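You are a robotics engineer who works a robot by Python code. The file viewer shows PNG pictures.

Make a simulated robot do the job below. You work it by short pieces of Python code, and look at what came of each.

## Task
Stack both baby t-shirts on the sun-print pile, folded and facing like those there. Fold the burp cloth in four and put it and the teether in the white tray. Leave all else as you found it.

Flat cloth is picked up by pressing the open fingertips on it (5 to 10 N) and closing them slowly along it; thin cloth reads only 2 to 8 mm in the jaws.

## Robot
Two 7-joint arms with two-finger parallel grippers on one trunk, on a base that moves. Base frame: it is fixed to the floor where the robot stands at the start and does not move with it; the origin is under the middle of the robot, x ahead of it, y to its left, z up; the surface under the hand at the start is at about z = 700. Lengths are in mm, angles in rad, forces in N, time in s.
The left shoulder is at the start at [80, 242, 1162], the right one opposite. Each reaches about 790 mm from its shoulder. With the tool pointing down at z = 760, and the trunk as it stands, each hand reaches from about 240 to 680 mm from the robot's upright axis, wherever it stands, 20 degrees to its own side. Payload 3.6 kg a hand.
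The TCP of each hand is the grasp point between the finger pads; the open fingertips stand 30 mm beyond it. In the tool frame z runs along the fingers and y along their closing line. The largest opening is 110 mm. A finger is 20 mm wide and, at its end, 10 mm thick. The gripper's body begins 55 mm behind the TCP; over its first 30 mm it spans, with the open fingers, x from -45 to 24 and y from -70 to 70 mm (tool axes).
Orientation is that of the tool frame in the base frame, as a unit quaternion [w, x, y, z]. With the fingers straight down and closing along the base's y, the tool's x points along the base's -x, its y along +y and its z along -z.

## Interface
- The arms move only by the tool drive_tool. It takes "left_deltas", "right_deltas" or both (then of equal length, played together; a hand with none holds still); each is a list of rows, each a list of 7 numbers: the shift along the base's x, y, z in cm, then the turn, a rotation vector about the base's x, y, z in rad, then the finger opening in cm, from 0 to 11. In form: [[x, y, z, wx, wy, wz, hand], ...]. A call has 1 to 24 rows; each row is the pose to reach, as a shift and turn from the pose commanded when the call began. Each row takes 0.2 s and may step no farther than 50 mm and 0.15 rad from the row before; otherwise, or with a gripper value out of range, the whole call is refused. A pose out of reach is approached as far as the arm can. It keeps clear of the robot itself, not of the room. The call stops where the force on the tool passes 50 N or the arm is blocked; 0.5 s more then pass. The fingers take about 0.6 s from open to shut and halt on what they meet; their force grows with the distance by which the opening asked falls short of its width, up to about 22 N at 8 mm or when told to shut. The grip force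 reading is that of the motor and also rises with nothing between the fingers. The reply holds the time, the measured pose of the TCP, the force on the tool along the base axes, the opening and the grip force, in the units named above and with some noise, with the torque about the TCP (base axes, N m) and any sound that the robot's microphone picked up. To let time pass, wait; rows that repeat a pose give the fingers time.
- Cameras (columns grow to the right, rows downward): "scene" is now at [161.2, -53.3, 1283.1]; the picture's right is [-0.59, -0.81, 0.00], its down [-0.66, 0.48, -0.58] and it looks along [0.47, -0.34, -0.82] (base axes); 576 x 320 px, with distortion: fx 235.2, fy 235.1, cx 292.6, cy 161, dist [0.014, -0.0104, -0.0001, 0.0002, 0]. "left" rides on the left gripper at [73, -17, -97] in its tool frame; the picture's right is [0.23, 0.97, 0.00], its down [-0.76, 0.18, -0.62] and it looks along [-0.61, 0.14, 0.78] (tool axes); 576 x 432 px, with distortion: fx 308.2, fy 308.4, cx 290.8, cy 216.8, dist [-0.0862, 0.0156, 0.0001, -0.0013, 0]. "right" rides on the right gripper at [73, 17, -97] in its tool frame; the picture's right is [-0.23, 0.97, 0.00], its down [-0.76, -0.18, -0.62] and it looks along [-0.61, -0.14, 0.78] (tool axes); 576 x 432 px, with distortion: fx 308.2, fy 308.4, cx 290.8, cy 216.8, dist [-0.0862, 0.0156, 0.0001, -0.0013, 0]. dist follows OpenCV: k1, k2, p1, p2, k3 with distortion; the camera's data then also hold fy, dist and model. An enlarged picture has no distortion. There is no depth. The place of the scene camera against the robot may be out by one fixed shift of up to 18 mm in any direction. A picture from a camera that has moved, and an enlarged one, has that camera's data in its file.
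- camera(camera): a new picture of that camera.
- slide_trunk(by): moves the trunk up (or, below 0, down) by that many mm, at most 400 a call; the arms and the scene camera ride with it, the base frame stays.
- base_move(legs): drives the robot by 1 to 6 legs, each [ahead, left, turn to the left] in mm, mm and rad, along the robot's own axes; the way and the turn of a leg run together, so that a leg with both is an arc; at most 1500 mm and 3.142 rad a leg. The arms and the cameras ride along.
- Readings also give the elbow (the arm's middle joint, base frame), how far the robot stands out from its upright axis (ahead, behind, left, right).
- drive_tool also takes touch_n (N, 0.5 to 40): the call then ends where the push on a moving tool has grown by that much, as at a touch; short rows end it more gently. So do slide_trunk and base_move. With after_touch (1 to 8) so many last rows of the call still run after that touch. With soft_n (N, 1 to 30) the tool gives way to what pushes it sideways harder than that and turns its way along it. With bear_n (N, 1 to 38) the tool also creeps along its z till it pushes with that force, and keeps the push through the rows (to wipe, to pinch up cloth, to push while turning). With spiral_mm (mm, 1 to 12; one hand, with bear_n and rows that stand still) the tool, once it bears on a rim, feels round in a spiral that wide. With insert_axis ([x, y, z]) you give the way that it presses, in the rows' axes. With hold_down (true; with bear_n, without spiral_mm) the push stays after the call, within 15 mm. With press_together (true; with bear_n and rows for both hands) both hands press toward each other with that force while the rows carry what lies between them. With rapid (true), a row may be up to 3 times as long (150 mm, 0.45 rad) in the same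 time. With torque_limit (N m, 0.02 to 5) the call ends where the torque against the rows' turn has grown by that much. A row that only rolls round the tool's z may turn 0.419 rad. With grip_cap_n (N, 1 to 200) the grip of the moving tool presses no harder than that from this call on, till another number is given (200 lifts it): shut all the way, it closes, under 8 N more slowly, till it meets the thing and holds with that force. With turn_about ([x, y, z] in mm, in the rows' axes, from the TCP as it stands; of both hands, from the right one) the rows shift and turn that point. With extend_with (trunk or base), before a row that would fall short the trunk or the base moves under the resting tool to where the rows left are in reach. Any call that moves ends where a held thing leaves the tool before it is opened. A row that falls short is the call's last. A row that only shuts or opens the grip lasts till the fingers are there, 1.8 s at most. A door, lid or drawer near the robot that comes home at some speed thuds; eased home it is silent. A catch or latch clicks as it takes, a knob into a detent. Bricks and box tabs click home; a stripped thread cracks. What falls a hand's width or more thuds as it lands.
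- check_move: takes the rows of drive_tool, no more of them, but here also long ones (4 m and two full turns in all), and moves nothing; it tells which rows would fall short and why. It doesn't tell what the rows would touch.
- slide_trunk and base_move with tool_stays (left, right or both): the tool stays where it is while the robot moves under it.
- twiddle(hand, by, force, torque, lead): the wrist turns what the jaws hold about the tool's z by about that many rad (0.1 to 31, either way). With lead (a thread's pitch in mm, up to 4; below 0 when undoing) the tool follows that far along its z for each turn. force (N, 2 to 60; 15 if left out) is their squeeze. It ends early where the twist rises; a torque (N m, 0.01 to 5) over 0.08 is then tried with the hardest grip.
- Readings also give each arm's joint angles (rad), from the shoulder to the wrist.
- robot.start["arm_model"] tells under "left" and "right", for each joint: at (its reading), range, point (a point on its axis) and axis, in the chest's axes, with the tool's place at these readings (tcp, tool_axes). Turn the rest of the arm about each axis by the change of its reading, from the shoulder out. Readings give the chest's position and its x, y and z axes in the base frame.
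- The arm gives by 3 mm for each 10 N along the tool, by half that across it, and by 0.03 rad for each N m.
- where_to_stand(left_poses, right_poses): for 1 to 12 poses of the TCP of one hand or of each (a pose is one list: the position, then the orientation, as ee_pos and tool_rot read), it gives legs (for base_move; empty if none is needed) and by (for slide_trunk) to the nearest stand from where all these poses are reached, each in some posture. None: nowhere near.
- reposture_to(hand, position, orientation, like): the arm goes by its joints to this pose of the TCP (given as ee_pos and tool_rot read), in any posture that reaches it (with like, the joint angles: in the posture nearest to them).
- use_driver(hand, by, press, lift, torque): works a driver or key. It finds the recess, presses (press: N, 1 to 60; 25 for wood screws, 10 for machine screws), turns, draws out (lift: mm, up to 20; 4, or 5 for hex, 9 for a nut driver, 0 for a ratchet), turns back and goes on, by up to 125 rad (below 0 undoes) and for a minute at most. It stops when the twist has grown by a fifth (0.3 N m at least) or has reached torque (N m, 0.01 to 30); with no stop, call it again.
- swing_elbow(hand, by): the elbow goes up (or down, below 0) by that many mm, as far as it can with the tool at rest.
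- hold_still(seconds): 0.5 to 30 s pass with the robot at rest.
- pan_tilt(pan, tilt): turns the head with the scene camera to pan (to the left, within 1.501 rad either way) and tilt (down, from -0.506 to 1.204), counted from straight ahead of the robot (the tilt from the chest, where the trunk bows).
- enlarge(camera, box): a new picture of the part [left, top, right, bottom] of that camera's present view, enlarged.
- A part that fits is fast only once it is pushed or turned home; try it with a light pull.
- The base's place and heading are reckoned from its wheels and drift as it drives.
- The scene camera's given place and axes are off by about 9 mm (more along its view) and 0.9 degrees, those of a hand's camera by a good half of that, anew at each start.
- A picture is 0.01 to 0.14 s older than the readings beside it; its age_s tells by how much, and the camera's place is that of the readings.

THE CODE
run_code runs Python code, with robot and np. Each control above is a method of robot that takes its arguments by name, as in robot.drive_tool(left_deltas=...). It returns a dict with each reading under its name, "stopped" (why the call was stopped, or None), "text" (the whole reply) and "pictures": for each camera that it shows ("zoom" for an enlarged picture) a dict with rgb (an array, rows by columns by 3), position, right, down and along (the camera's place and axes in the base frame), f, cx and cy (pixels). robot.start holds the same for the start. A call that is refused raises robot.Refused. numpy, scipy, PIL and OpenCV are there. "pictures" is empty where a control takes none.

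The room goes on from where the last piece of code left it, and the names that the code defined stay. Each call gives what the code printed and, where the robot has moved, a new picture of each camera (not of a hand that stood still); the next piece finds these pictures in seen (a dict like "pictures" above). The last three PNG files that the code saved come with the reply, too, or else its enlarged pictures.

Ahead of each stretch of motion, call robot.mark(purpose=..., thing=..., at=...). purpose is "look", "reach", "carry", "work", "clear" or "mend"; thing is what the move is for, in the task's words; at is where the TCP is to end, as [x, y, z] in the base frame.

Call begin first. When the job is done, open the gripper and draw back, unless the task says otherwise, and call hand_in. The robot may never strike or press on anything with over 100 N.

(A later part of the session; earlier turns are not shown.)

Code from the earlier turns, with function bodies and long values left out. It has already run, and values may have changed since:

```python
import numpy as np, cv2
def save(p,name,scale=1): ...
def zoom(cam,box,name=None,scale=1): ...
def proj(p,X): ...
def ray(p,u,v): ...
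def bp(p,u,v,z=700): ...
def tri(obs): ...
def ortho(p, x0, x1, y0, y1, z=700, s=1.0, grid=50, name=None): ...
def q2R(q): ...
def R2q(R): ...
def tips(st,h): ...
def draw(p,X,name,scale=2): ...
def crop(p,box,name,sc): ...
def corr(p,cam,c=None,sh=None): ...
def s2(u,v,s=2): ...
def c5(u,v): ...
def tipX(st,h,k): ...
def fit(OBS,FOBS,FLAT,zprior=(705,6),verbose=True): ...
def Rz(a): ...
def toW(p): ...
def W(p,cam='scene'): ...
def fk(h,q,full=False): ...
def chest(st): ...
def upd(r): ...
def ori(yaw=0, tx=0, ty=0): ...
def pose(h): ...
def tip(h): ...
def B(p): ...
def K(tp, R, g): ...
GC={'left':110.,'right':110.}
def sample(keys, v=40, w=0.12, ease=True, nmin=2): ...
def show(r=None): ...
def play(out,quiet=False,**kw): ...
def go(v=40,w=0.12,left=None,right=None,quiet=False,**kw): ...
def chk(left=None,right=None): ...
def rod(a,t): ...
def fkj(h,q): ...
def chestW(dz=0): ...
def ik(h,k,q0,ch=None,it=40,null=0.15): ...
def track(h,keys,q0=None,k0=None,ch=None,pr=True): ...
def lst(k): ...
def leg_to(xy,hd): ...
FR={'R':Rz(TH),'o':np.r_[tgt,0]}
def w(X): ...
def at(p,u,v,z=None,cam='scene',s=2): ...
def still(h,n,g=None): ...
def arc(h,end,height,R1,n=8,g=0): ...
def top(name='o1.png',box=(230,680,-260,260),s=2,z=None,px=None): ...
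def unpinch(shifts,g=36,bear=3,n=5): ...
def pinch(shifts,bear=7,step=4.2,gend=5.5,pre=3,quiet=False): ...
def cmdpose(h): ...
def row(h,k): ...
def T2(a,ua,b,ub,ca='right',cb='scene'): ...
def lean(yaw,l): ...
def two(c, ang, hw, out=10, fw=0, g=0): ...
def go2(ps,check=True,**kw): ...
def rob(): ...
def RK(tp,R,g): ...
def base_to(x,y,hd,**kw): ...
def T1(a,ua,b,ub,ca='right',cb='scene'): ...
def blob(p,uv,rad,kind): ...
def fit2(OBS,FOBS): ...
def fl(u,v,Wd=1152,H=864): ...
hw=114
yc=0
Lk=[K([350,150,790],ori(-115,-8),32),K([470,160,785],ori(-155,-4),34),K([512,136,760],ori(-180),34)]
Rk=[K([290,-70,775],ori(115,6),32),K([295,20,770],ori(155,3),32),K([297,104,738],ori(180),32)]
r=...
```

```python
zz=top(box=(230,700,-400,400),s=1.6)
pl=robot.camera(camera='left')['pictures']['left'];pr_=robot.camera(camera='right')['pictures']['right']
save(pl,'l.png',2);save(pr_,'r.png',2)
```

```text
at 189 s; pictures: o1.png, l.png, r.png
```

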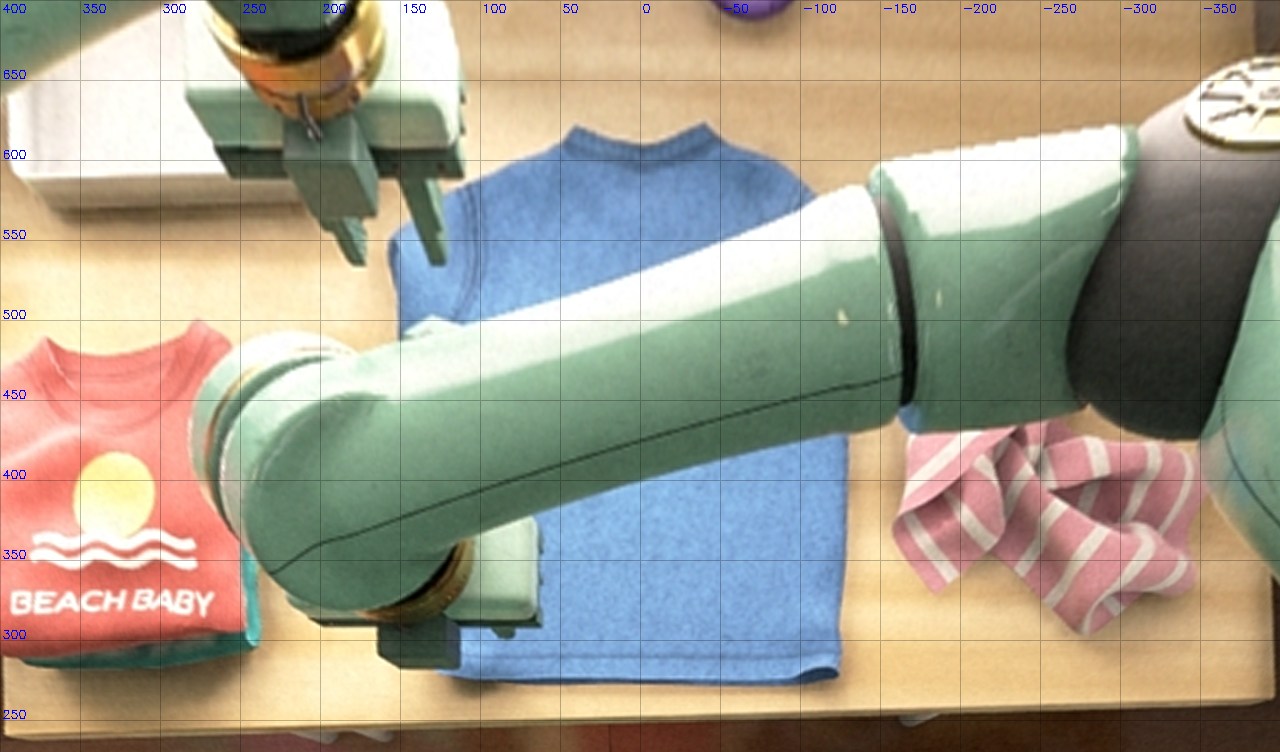

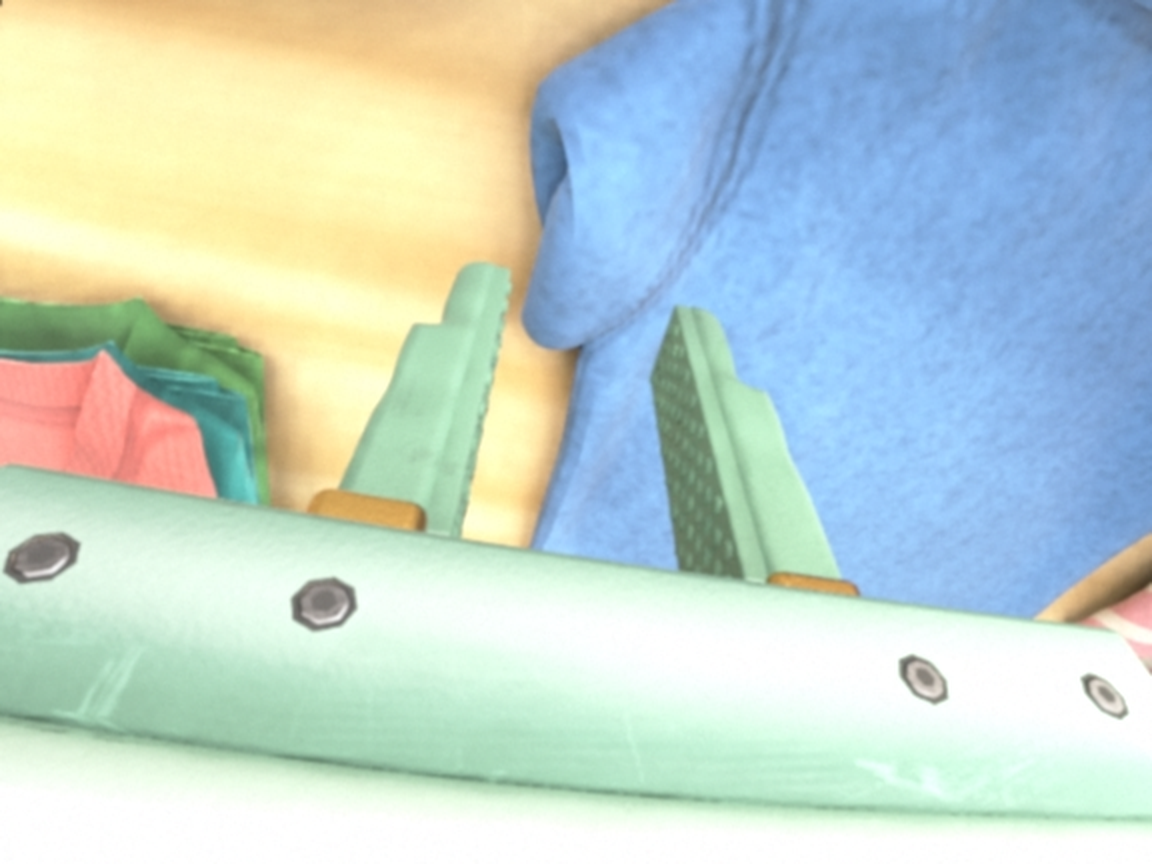

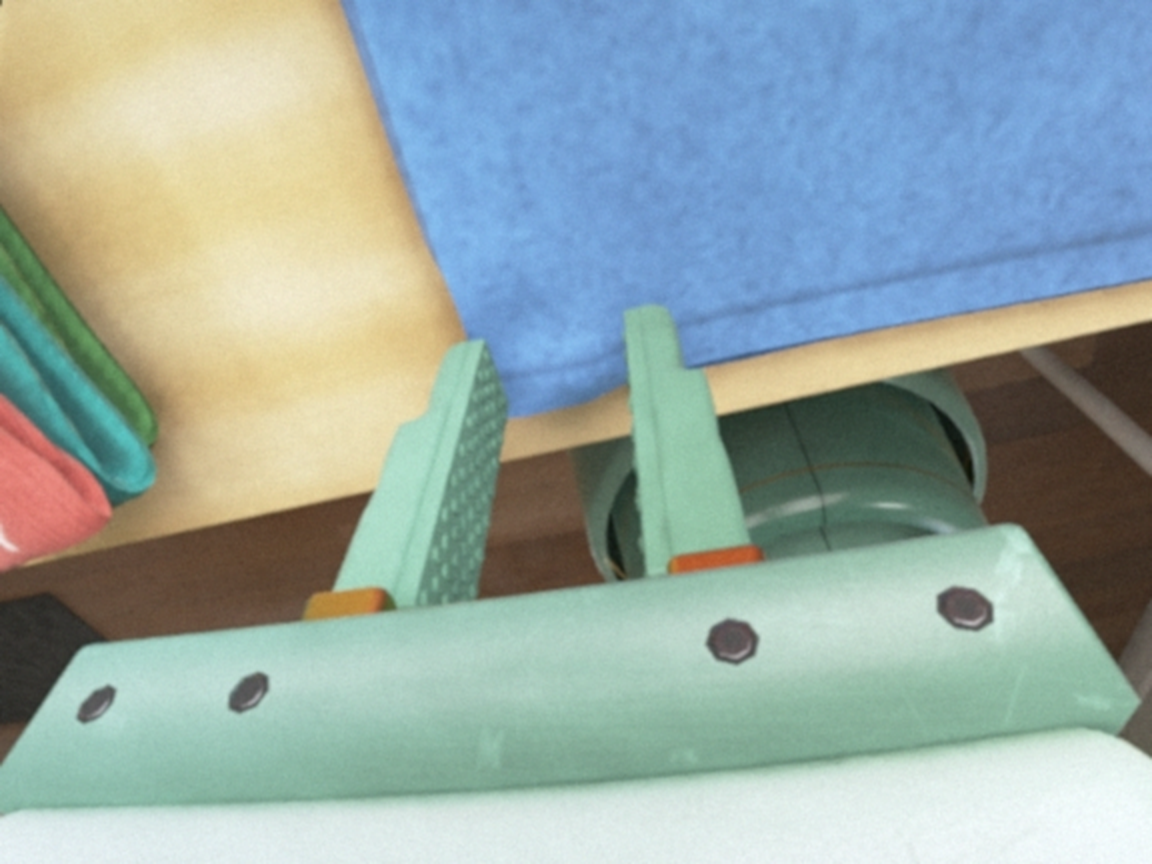

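```python
robot.mark(purpose='reach',thing='blue baby t-shirt',at=list(B([514,136,742])))
r=go(v=22,left=[K((514,137,735),ori(-180),35),K((514,136,712),ori(-180),35)],right=[K((289,107,722),ori(180),32),K((287,107,708),ori(180),32)])
robot.mark(purpose='work',thing='blue baby t-shirt',at=list(B([514,121,734])))
r=pinch({'left':[0,-1,0],'right':[0,-1,0]},step=3.6,pre=3)
```

```text
left tip [514.4 136.3 711.8] z [ 0. -0. -1.] gap 34.2 grip 0.0 F [-0.2 -0.1  0.5] q [ 1.08  0.42 -1.28  1.36  1.52 -1.72 -1.72]
right tip [287.  106.  708.1] z [ 0.01  0.   -1.  ] gap 31.2 grip 0.0 F [0.3 0.1 0.7] q [ 1.15 -0.13 -1.82  1.56  1.5  -1.72 -0.81]
t 190.3 stopped None
["left joints allow a turn about the tool's z of: [1.222, -4.712]", "right joints allow a turn about the tool's z of: [3.84, -2.094]"]
left tip [514.  120.4 705.6] z [ 0.   -0.01 -1.  ] gap 5.2 grip 22.2 F [0.7 1.3 7.6] q [ 1.07  0.37 -1.29  1.32  1.5  -1.71 -1.72]
right tip [286.7  94.4 705.9] z [ 0.    0.01 -1.  ] gap 4.0 grip 8.1 F [-0.3  1.7  7.5] q [ 1.15 -0.09 -1.82  1.6   1.49 -1.7  -0.81]
t 192.9 stopped None
["left joints allow a turn about the tool's z of: [1.222, -4.712]", "right joints allow a turn about the tool's z of: [3.84, -2.094]"]
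at 193 s; pictures: scene, right, left
```

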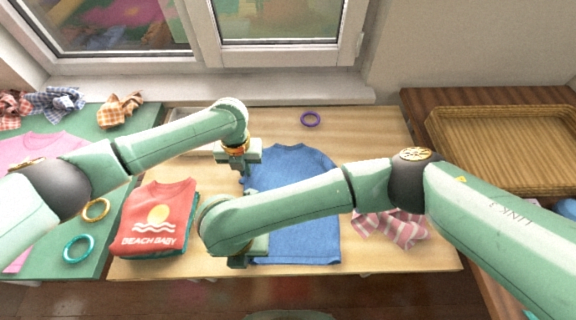

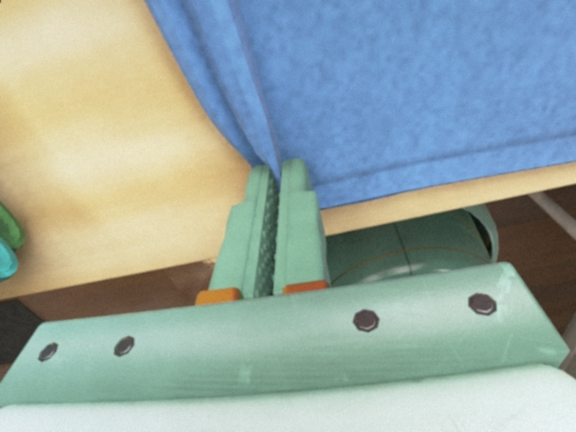

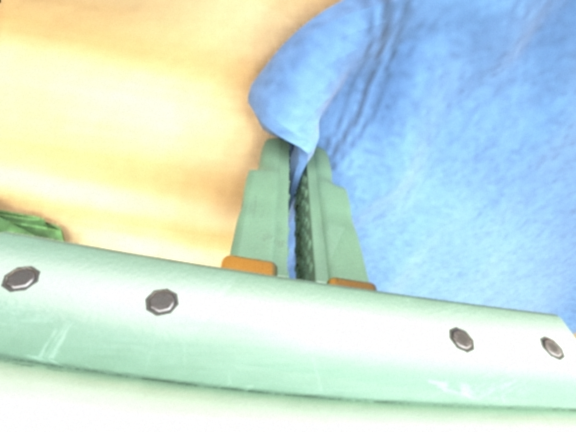

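```python
a=zoom('right',[170,80,400,260],'r.png',1);b=zoom('left',[180,20,420,260],'l.png',1)
r=robot.camera(camera='scene');print({k:v for k,v in r.items() if 'gap' in k or 'grasp' in k})
```

```text
{}
at 193 s; pictures: r.png, l.png
```

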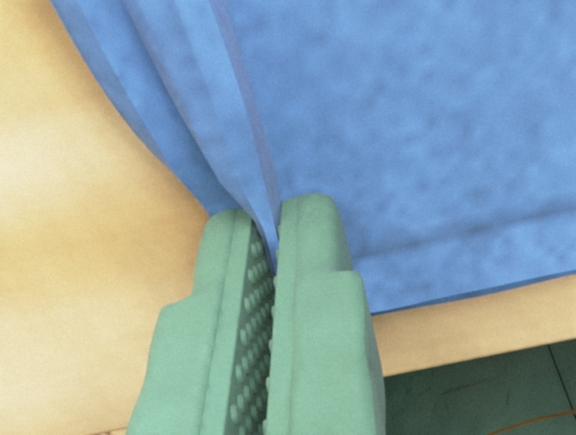

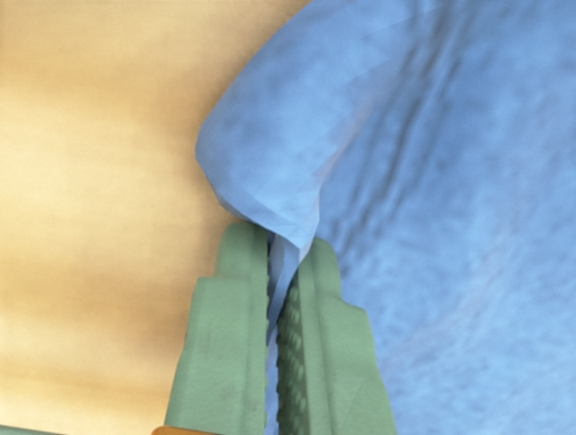

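```python
Lk=arc('left',(514,40,727),28,ori(-180,25,-6));Rk=arc('right',(287,66,720),13,ori(180,41,0))
r=chk(Lk,Rk)
if 'every row' in r['text']:
    robot.mark(purpose='work',thing='blue baby t-shirt',at=list(B([512,28,754])))
    r=go(v=22,left=Lk,right=Rk)
    zz=top(box=(230,700,-300,300),s=1.8)
```

```text
every row is in reach
left tip [514.2  40.8 726.8] z [ 0.1   0.42 -0.9 ] gap 5.2 grip 22.1 F [-0.6  0.1 -0.1] q [ 1.2  -0.09 -1.53  0.96  1.49 -2.09 -1.32]
right tip [288.3  64.9 719.8] z [ 0.    0.65 -0.76] gap 4.0 grip 7.4 F [ 0.2 -0.   0.4] q [ 0.93  0.48 -1.69  1.97  0.9  -0.86 -1.3 ]
t 195.1 stopped None
["left joints allow a turn about the tool's z of: [1.571, -4.363]", "right joints allow a turn about the tool's z of: [5.061, -3.316]"]
at 195 s; pictures: scene, right, left, o1.png
```

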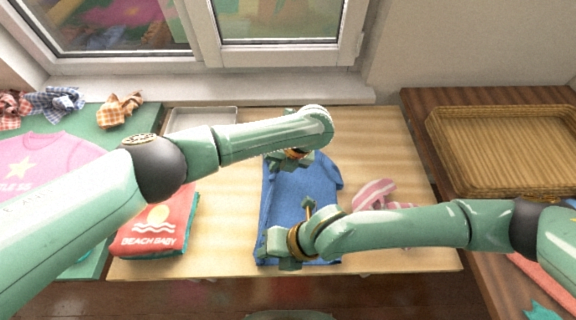

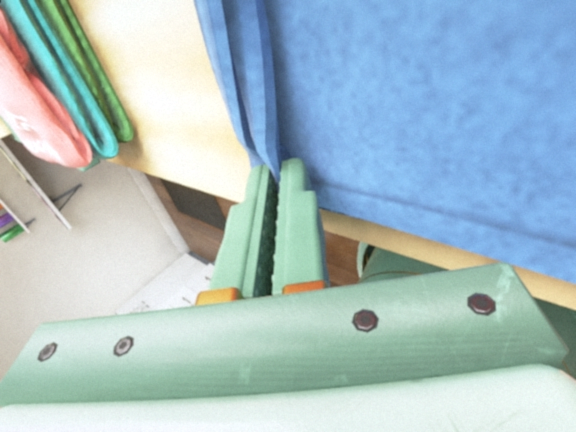

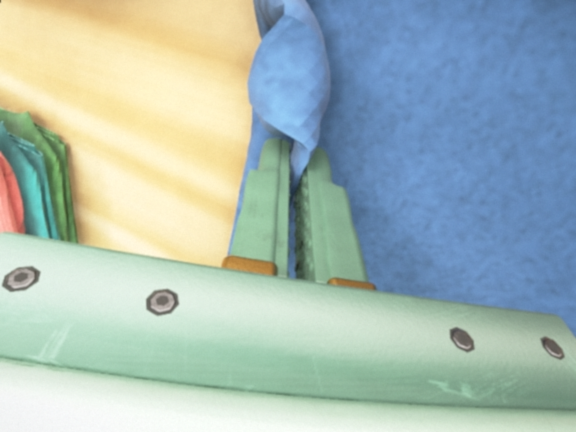

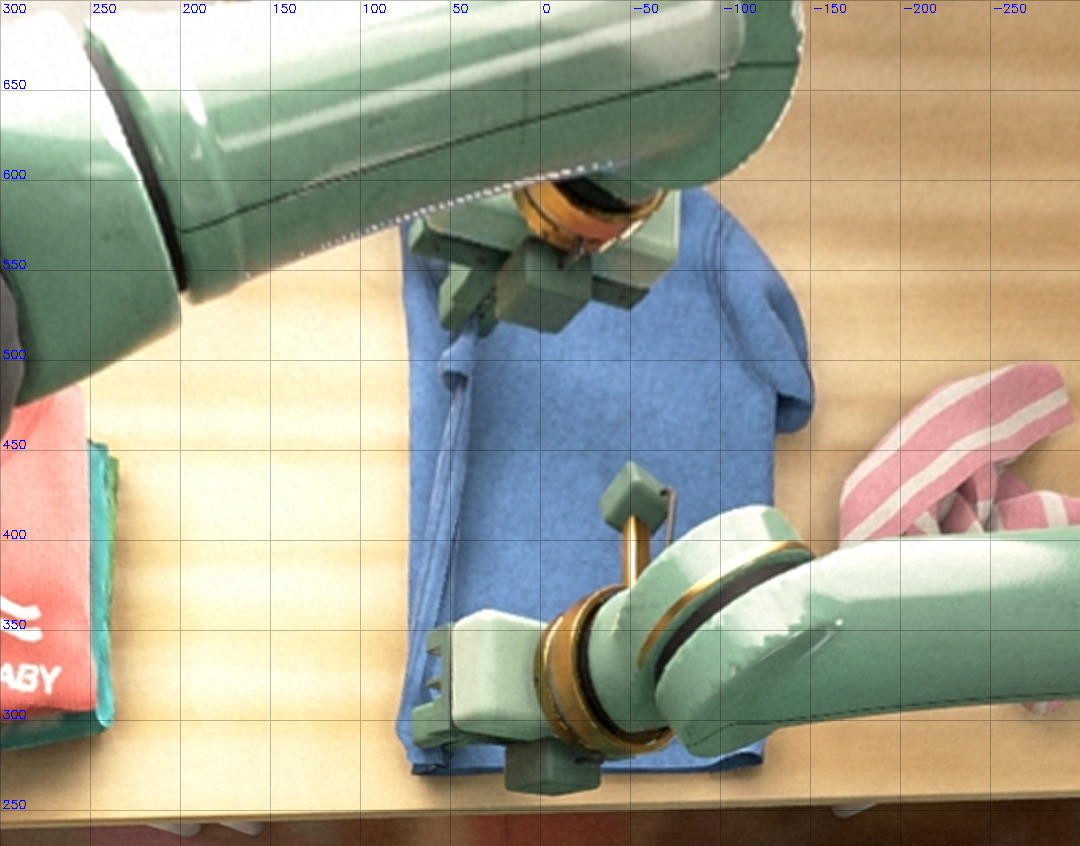

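```python
Lk=[K((514,30,726),ori(-180,25,-6),22),K((514,5,725),ori(-180,18,-5),22),K((514,-22,727),ori(-180,8,-3),22),K((505,-32,785),ori(-180,0,0),28)]
Rk=[K((288,56,718),ori(180,40,0),22),K((288,32,715),ori(180,28,0),22),K((288,4,717),ori(180,12,0),22),K((295,-35,785),ori(180,0,0),28)]
r=chk(Lk,Rk)
if 'every row' in r['text']:
    robot.mark(purpose='clear',thing='blue baby t-shirt',at=list(B([505,-32,815])))
    r=go(v=22,left=Lk,right=Rk)
    zz=top(box=(230,700,-300,300),s=1.8)
```

```text
every row is in reach
left tip [504.4 -31.9 784.7] z [ 0.  0. -1.] gap 28.2 grip 0.0 F [-0.2 -0.1  0. ] q [ 1.23  0.01 -1.32  1.19  1.63 -1.94 -1.4 ]
right tip [294.5 -35.7 784.4] z [-0.    0.01 -1.  ] gap 27.8 grip 0.2 F [-0.1 -0.   0.1] q [ 1.36  0.33 -1.8   2.15  1.63 -1.78 -0.7 ]
t 198.2 stopped None
["left joints allow a turn about the tool's z of: [1.571, -4.363]", "right joints allow a turn about the tool's z of: [3.665, -2.269]"]
at 198 s; pictures: scene, right, left, o1.png
```

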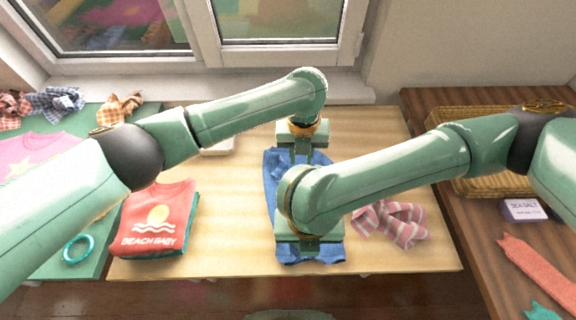

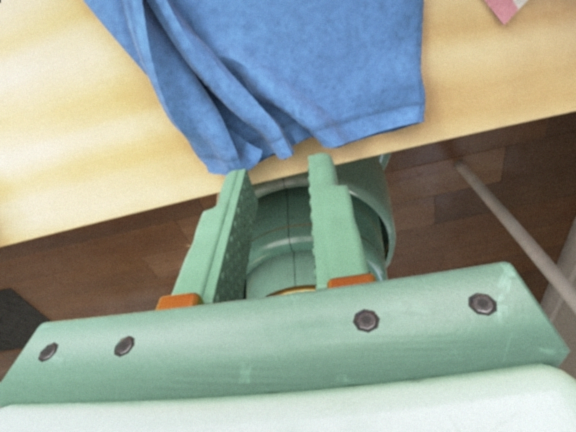

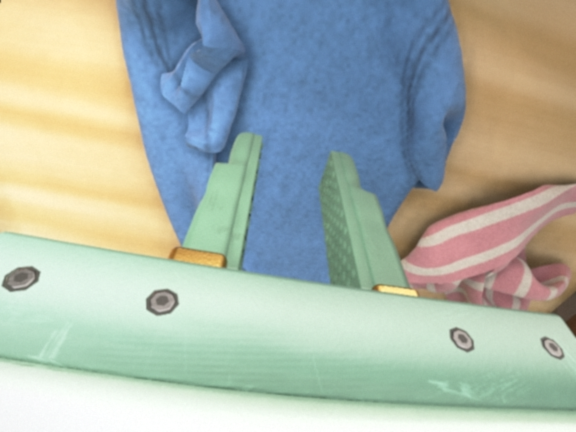

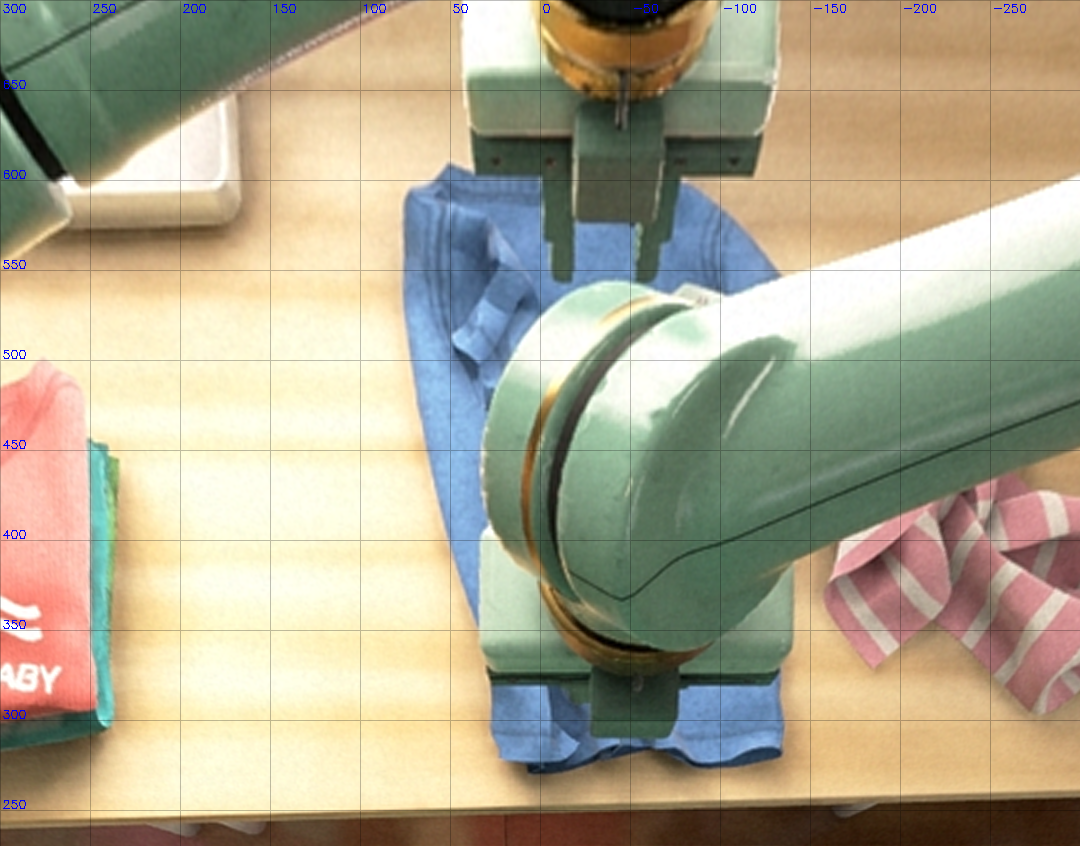

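```python
a=zoom('right',[80,0,450,230],'r.png',2)
pr_=robot.camera(camera='right')['pictures']['right']
ortho(W(pr_,'right'),240,480,-180,140,z=706,s=3.2,name='o2.png')
pl=robot.camera(camera='left')['pictures']['left']
ortho(W(pl,'left'),400,660,-200,140,z=706,s=3,name='o3.png')
```

```text
at 198 s; pictures: r.png, o2.png, o3.png
```

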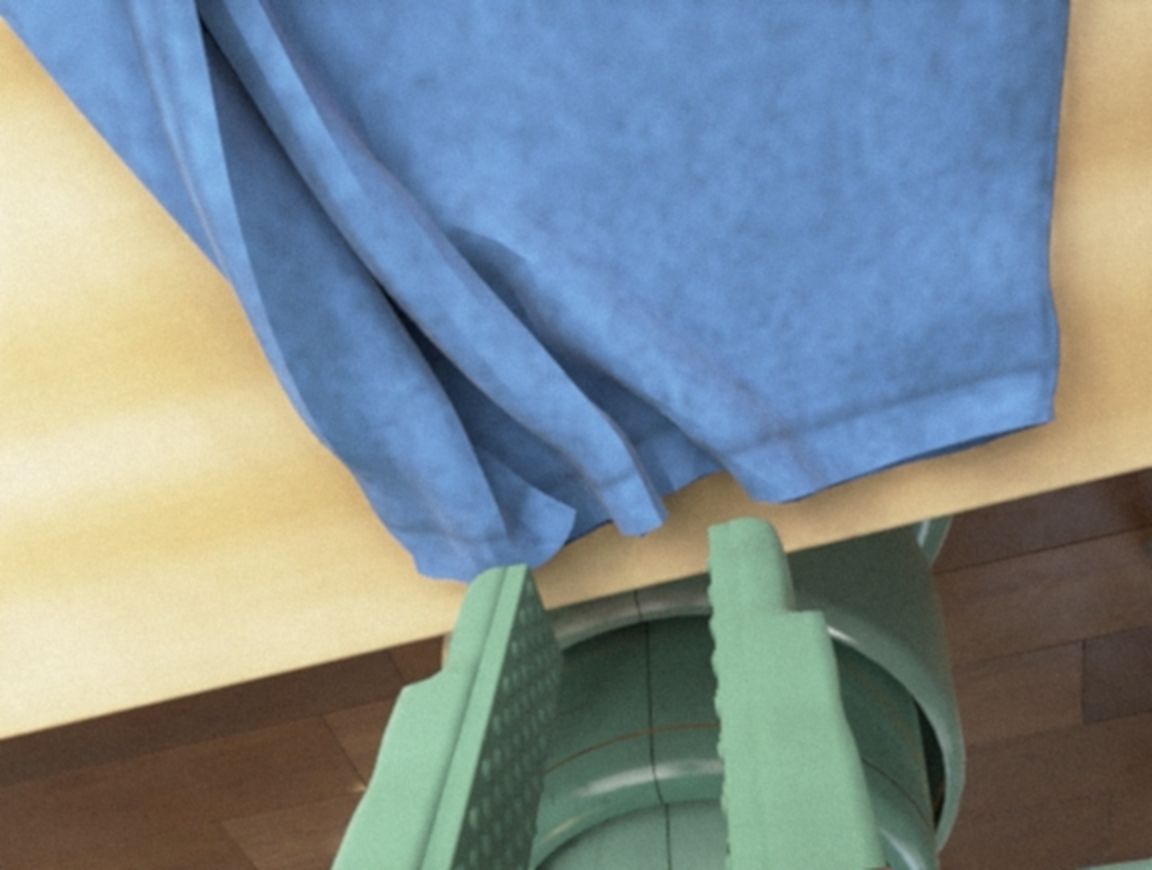

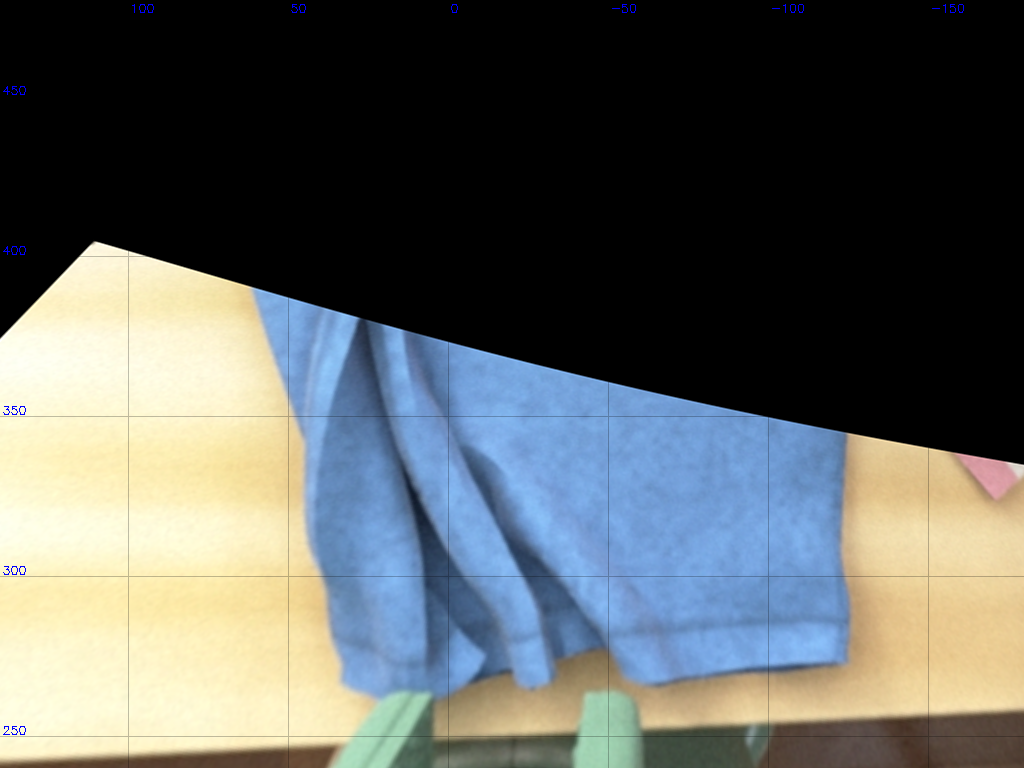

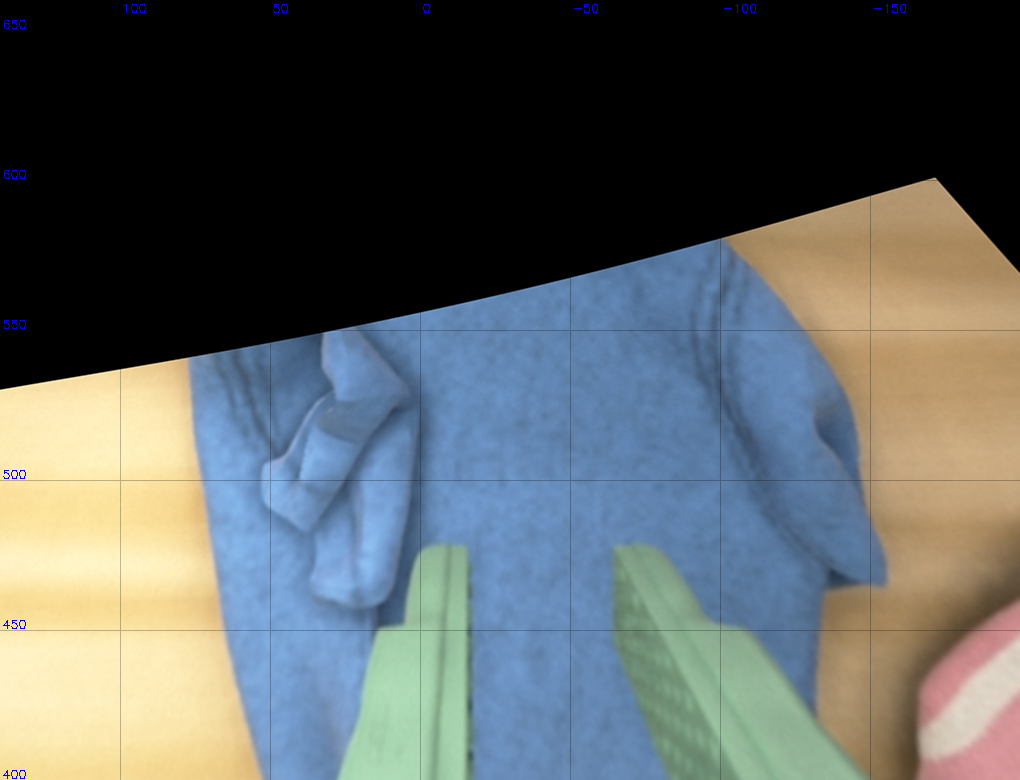

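```python
a=zoom('right',[185,90,345,190],'r.png',2)
b=zoom('scene',[262,225,358,279],'s.png',2)
```

```text
at 198 s; pictures: r.png, s.png
```

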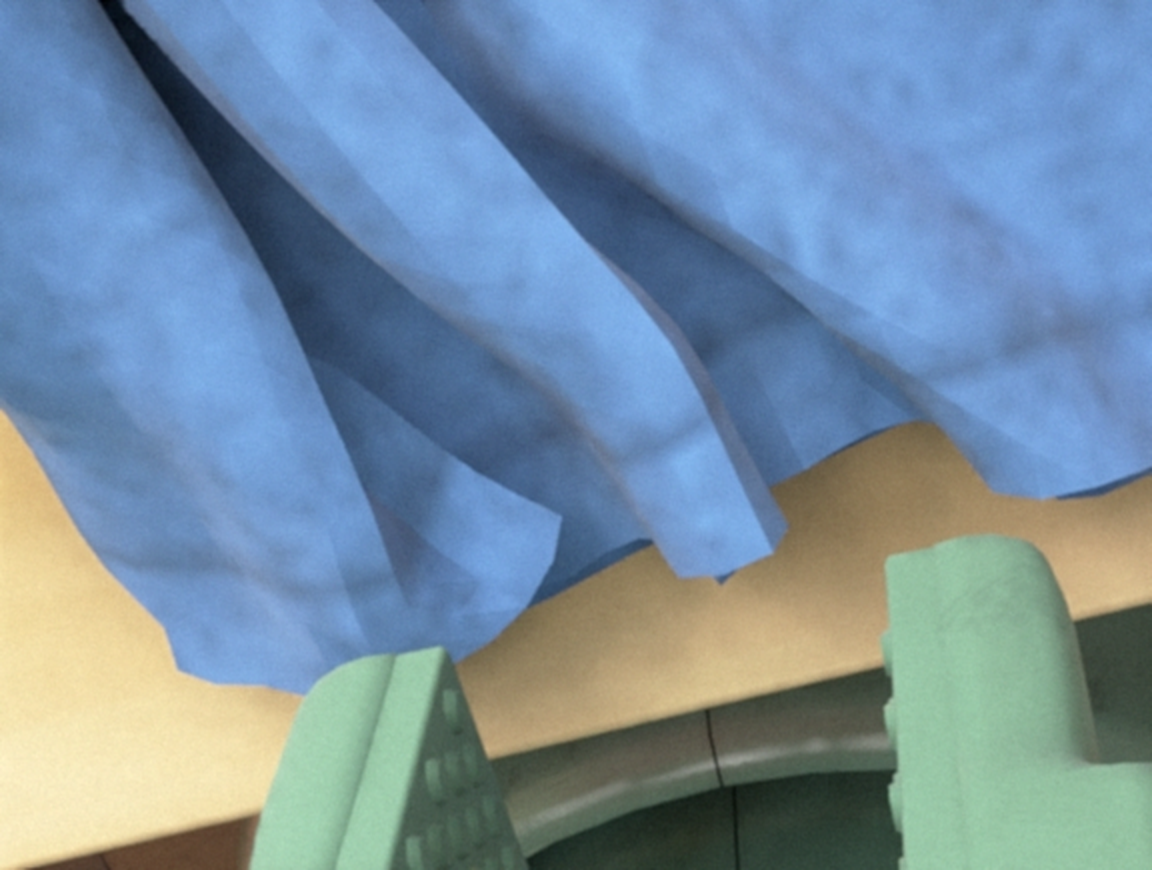

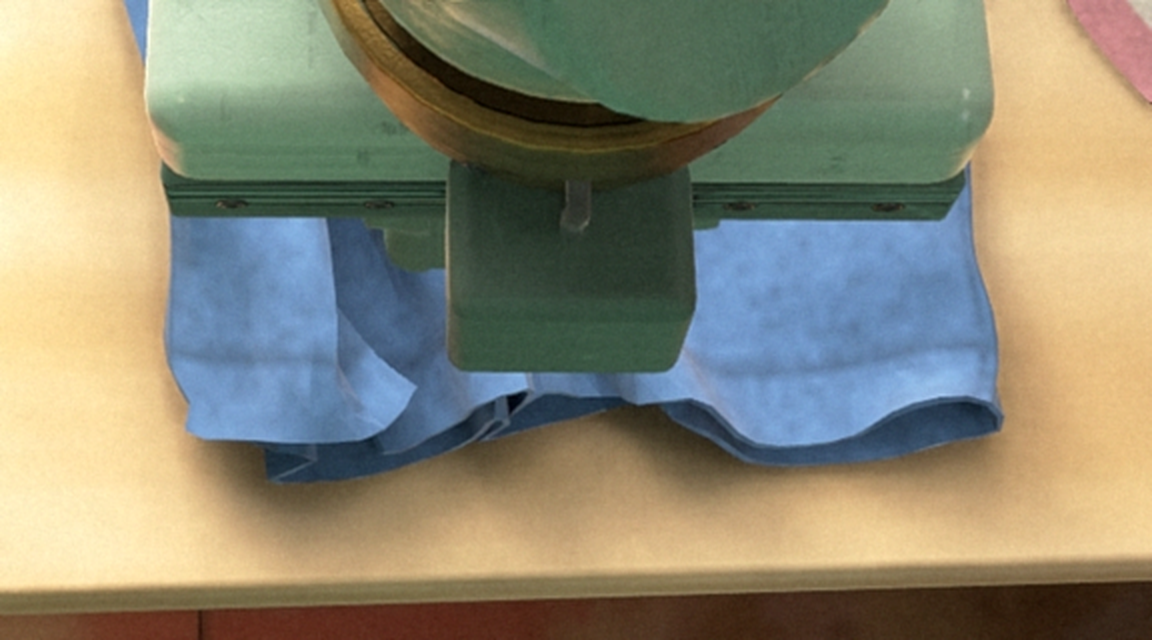

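```python
robot.mark(purpose='mend',thing='blue baby t-shirt',at=list(B([290,58,737])))
r=go(v=28,right=[K((292,8,752),ori(180),10),K((291,14,709),ori(180),8)])
rows=still('right',3)
p0=tip('right')
for t in np.linspace(0,1,7)[1:]:
    s=(1-np.cos(np.pi*t))/2
    rows.append([*(FR['R']@np.array([-1,45,0])*s/10),0,0,0,0.8])
r=upd(robot.drive_tool(right_deltas=rows,bear_n=2.5));show(r)
zz=top(box=(230,700,-300,300),s=1.8)
```

```text
left tip [504.7 -32.3 785.1] z [ 0.  0. -1.] gap 28.2 grip 0.1 F [-0.1 -0.   0. ] q [ 1.23  0.01 -1.32  1.19  1.63 -1.94 -1.4 ]
right tip [291.1  14.9 709.4] z [-0.   -0.01 -1.  ] gap 7.6 grip 0.1 F [0.2 0.3 1.3] q [ 1.2   0.15 -1.86  1.85  1.46 -1.7  -0.78]
t 199.9 stopped None
["right joints allow a turn about the tool's z of: [3.84, -2.269]"]
left tip [504.6 -32.3 785.1] z [ 0.  0. -1.] gap 28.2 grip 0.1 F [0.  0.  0.1] q [ 1.23  0.   -1.32  1.19  1.63 -1.94 -1.4 ]
right tip [290.   59.4 708.8] z [-0.   -0.01 -1.  ] gap 8.0 grip 0.2 F [ 0.2 -0.7  1.7] q [ 1.18  0.01 -1.84  1.71  1.5  -1.7  -0.79]
t 202.0 stopped None
["right joints allow a turn about the tool's z of: [3.84, -2.094]"]
at 202 s; pictures: scene, right, o1.png
```

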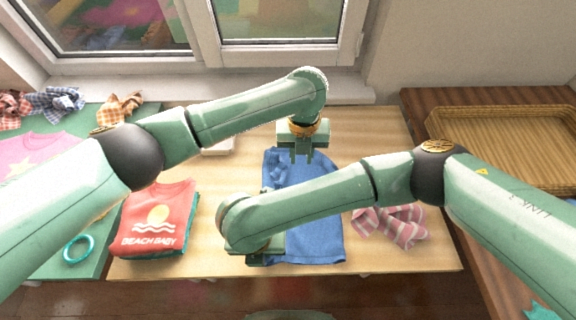

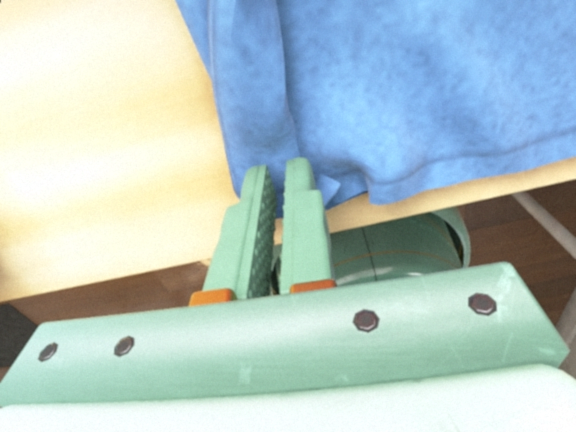

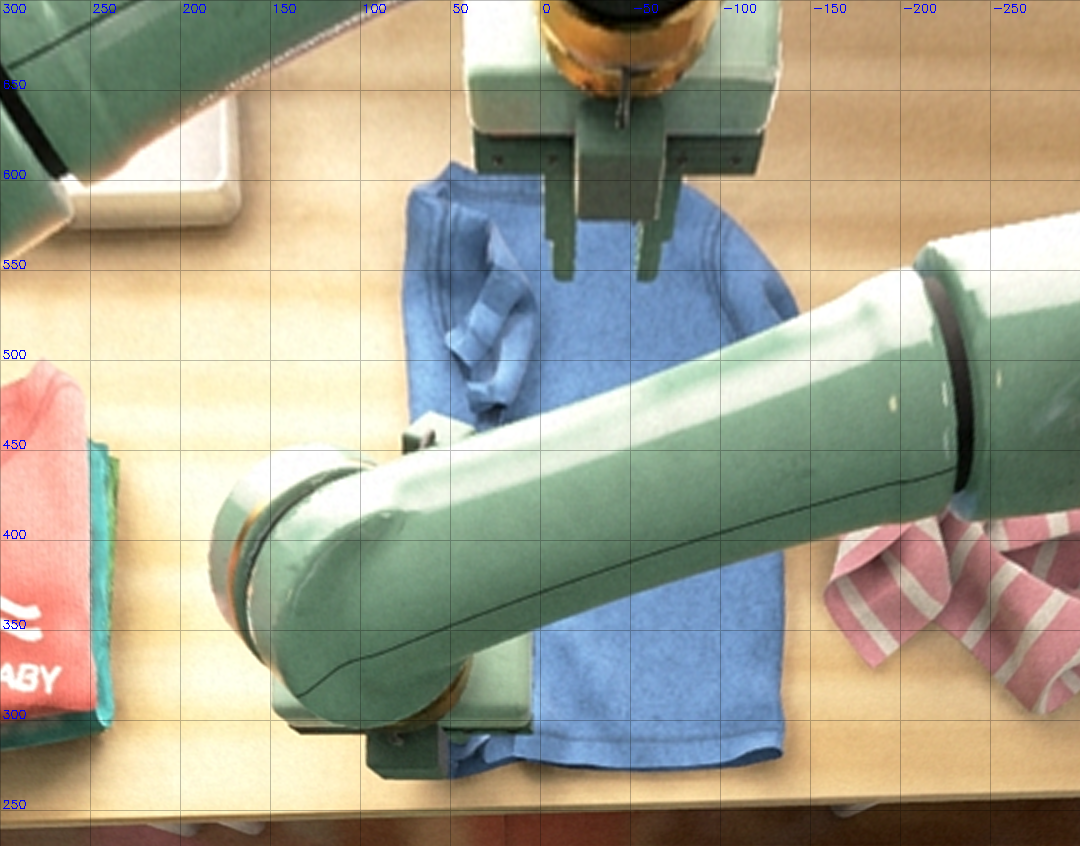

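```python
pr_=robot.camera(camera='right')['pictures']['right']
a=zoom('right',[150,0,470,240],'r.png',2)
ortho(W(pr_,'right'),240,400,-60,140,z=708,s=4.5,name='o2.png')
b=zoom('scene',[236,225,332,279],'s.png',2)
```

```text
at 202 s; pictures: r.png, o2.png, s.png
```

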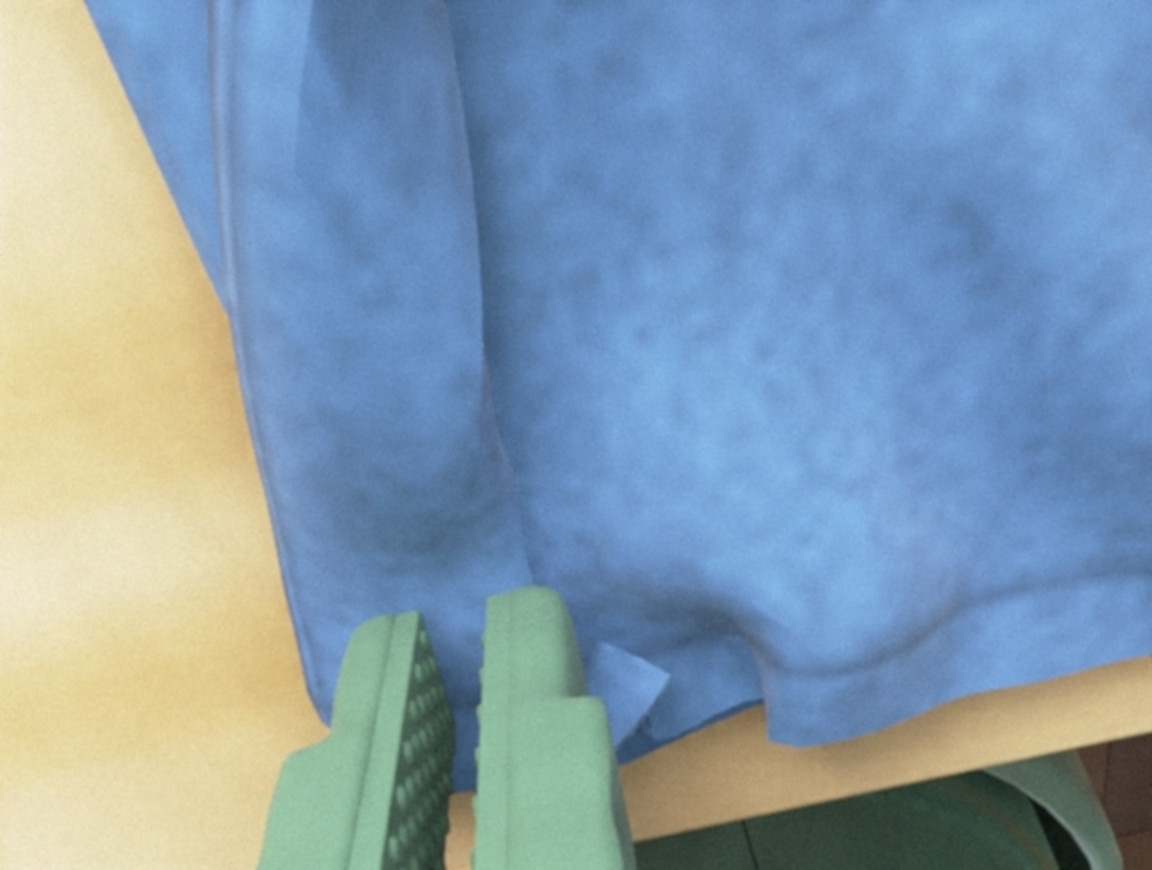

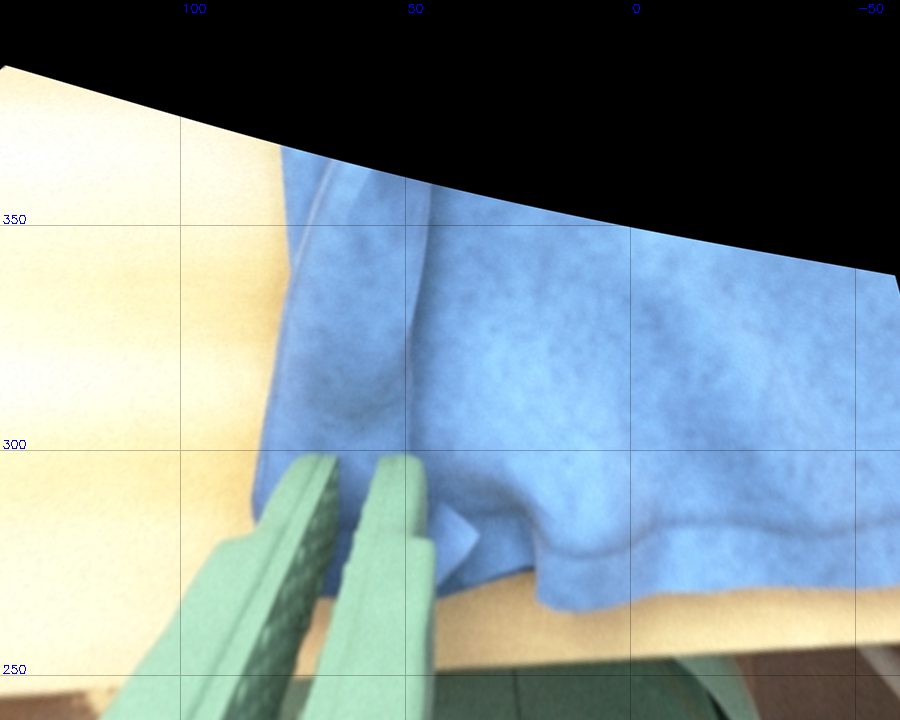

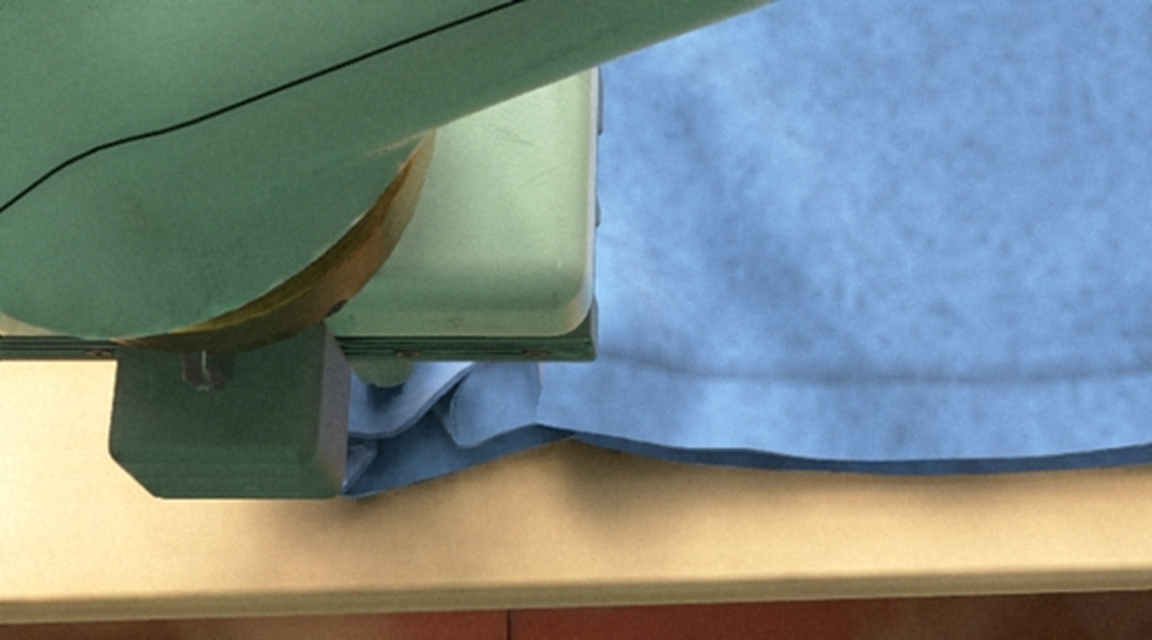

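```python
Rk=[K((292,56,748),ori(180),14),K((315,-70,790),ori(180),25),K((400,-165,795),ori(180),35),K((485,-152,785),ori(180),35),K((507,-133,760),ori(180),35)]
Lk=[K((500,-5,788),ori(-180),28),K((475,90,792),ori(-180),30),K((390,85,795),ori(-180),32),K((308,-10,783),ori(-180),32),K((294,-108,740),ori(-180),32)]
r=chk(Lk,Rk)
if 'every row' in r['text']:
    robot.mark(purpose='reach',thing='blue baby t-shirt',at=list(B([507,-133,790])))
    r=go(v=40,left=Lk,right=Rk)
    zz=top(box=(230,700,-300,300),s=1.8)
    pl=robot.camera(camera='left')['pictures']['left'];pr_=robot.camera(camera='right')['pictures']['right']
    ortho(W(pl,'left'),240,420,-200,20,z=706,s=4,name='o2.png')
    ortho(W(pr_,'right'),430,620,-220,0,z=708,s=4,name='o3.png')
```

```text
every row is in reach
left tip [ 293.7 -108.6  739.4] z [-0. -0. -1.] gap 31.2 grip 0.1 F [-0.1 -0.   0.2] q [ 1.04 -0.1  -1.62  1.61  1.53 -1.99 -0.78]
right tip [ 507.  -133.2  759.9] z [ 0.  0. -1.] gap 33.8 grip 0.1 F [0.2 0.3 0.6] q [ 1.36  0.49 -1.6   1.51  1.72 -1.6  -1.6 ]
t 205.9 stopped None
["left joints allow a turn about the tool's z of: [2.094, -3.84]", "right joints allow a turn about the tool's z of: [4.887, -1.396]"]
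at 206 s; pictures: scene, right, left, o1.png, o2.png, o3.png
```

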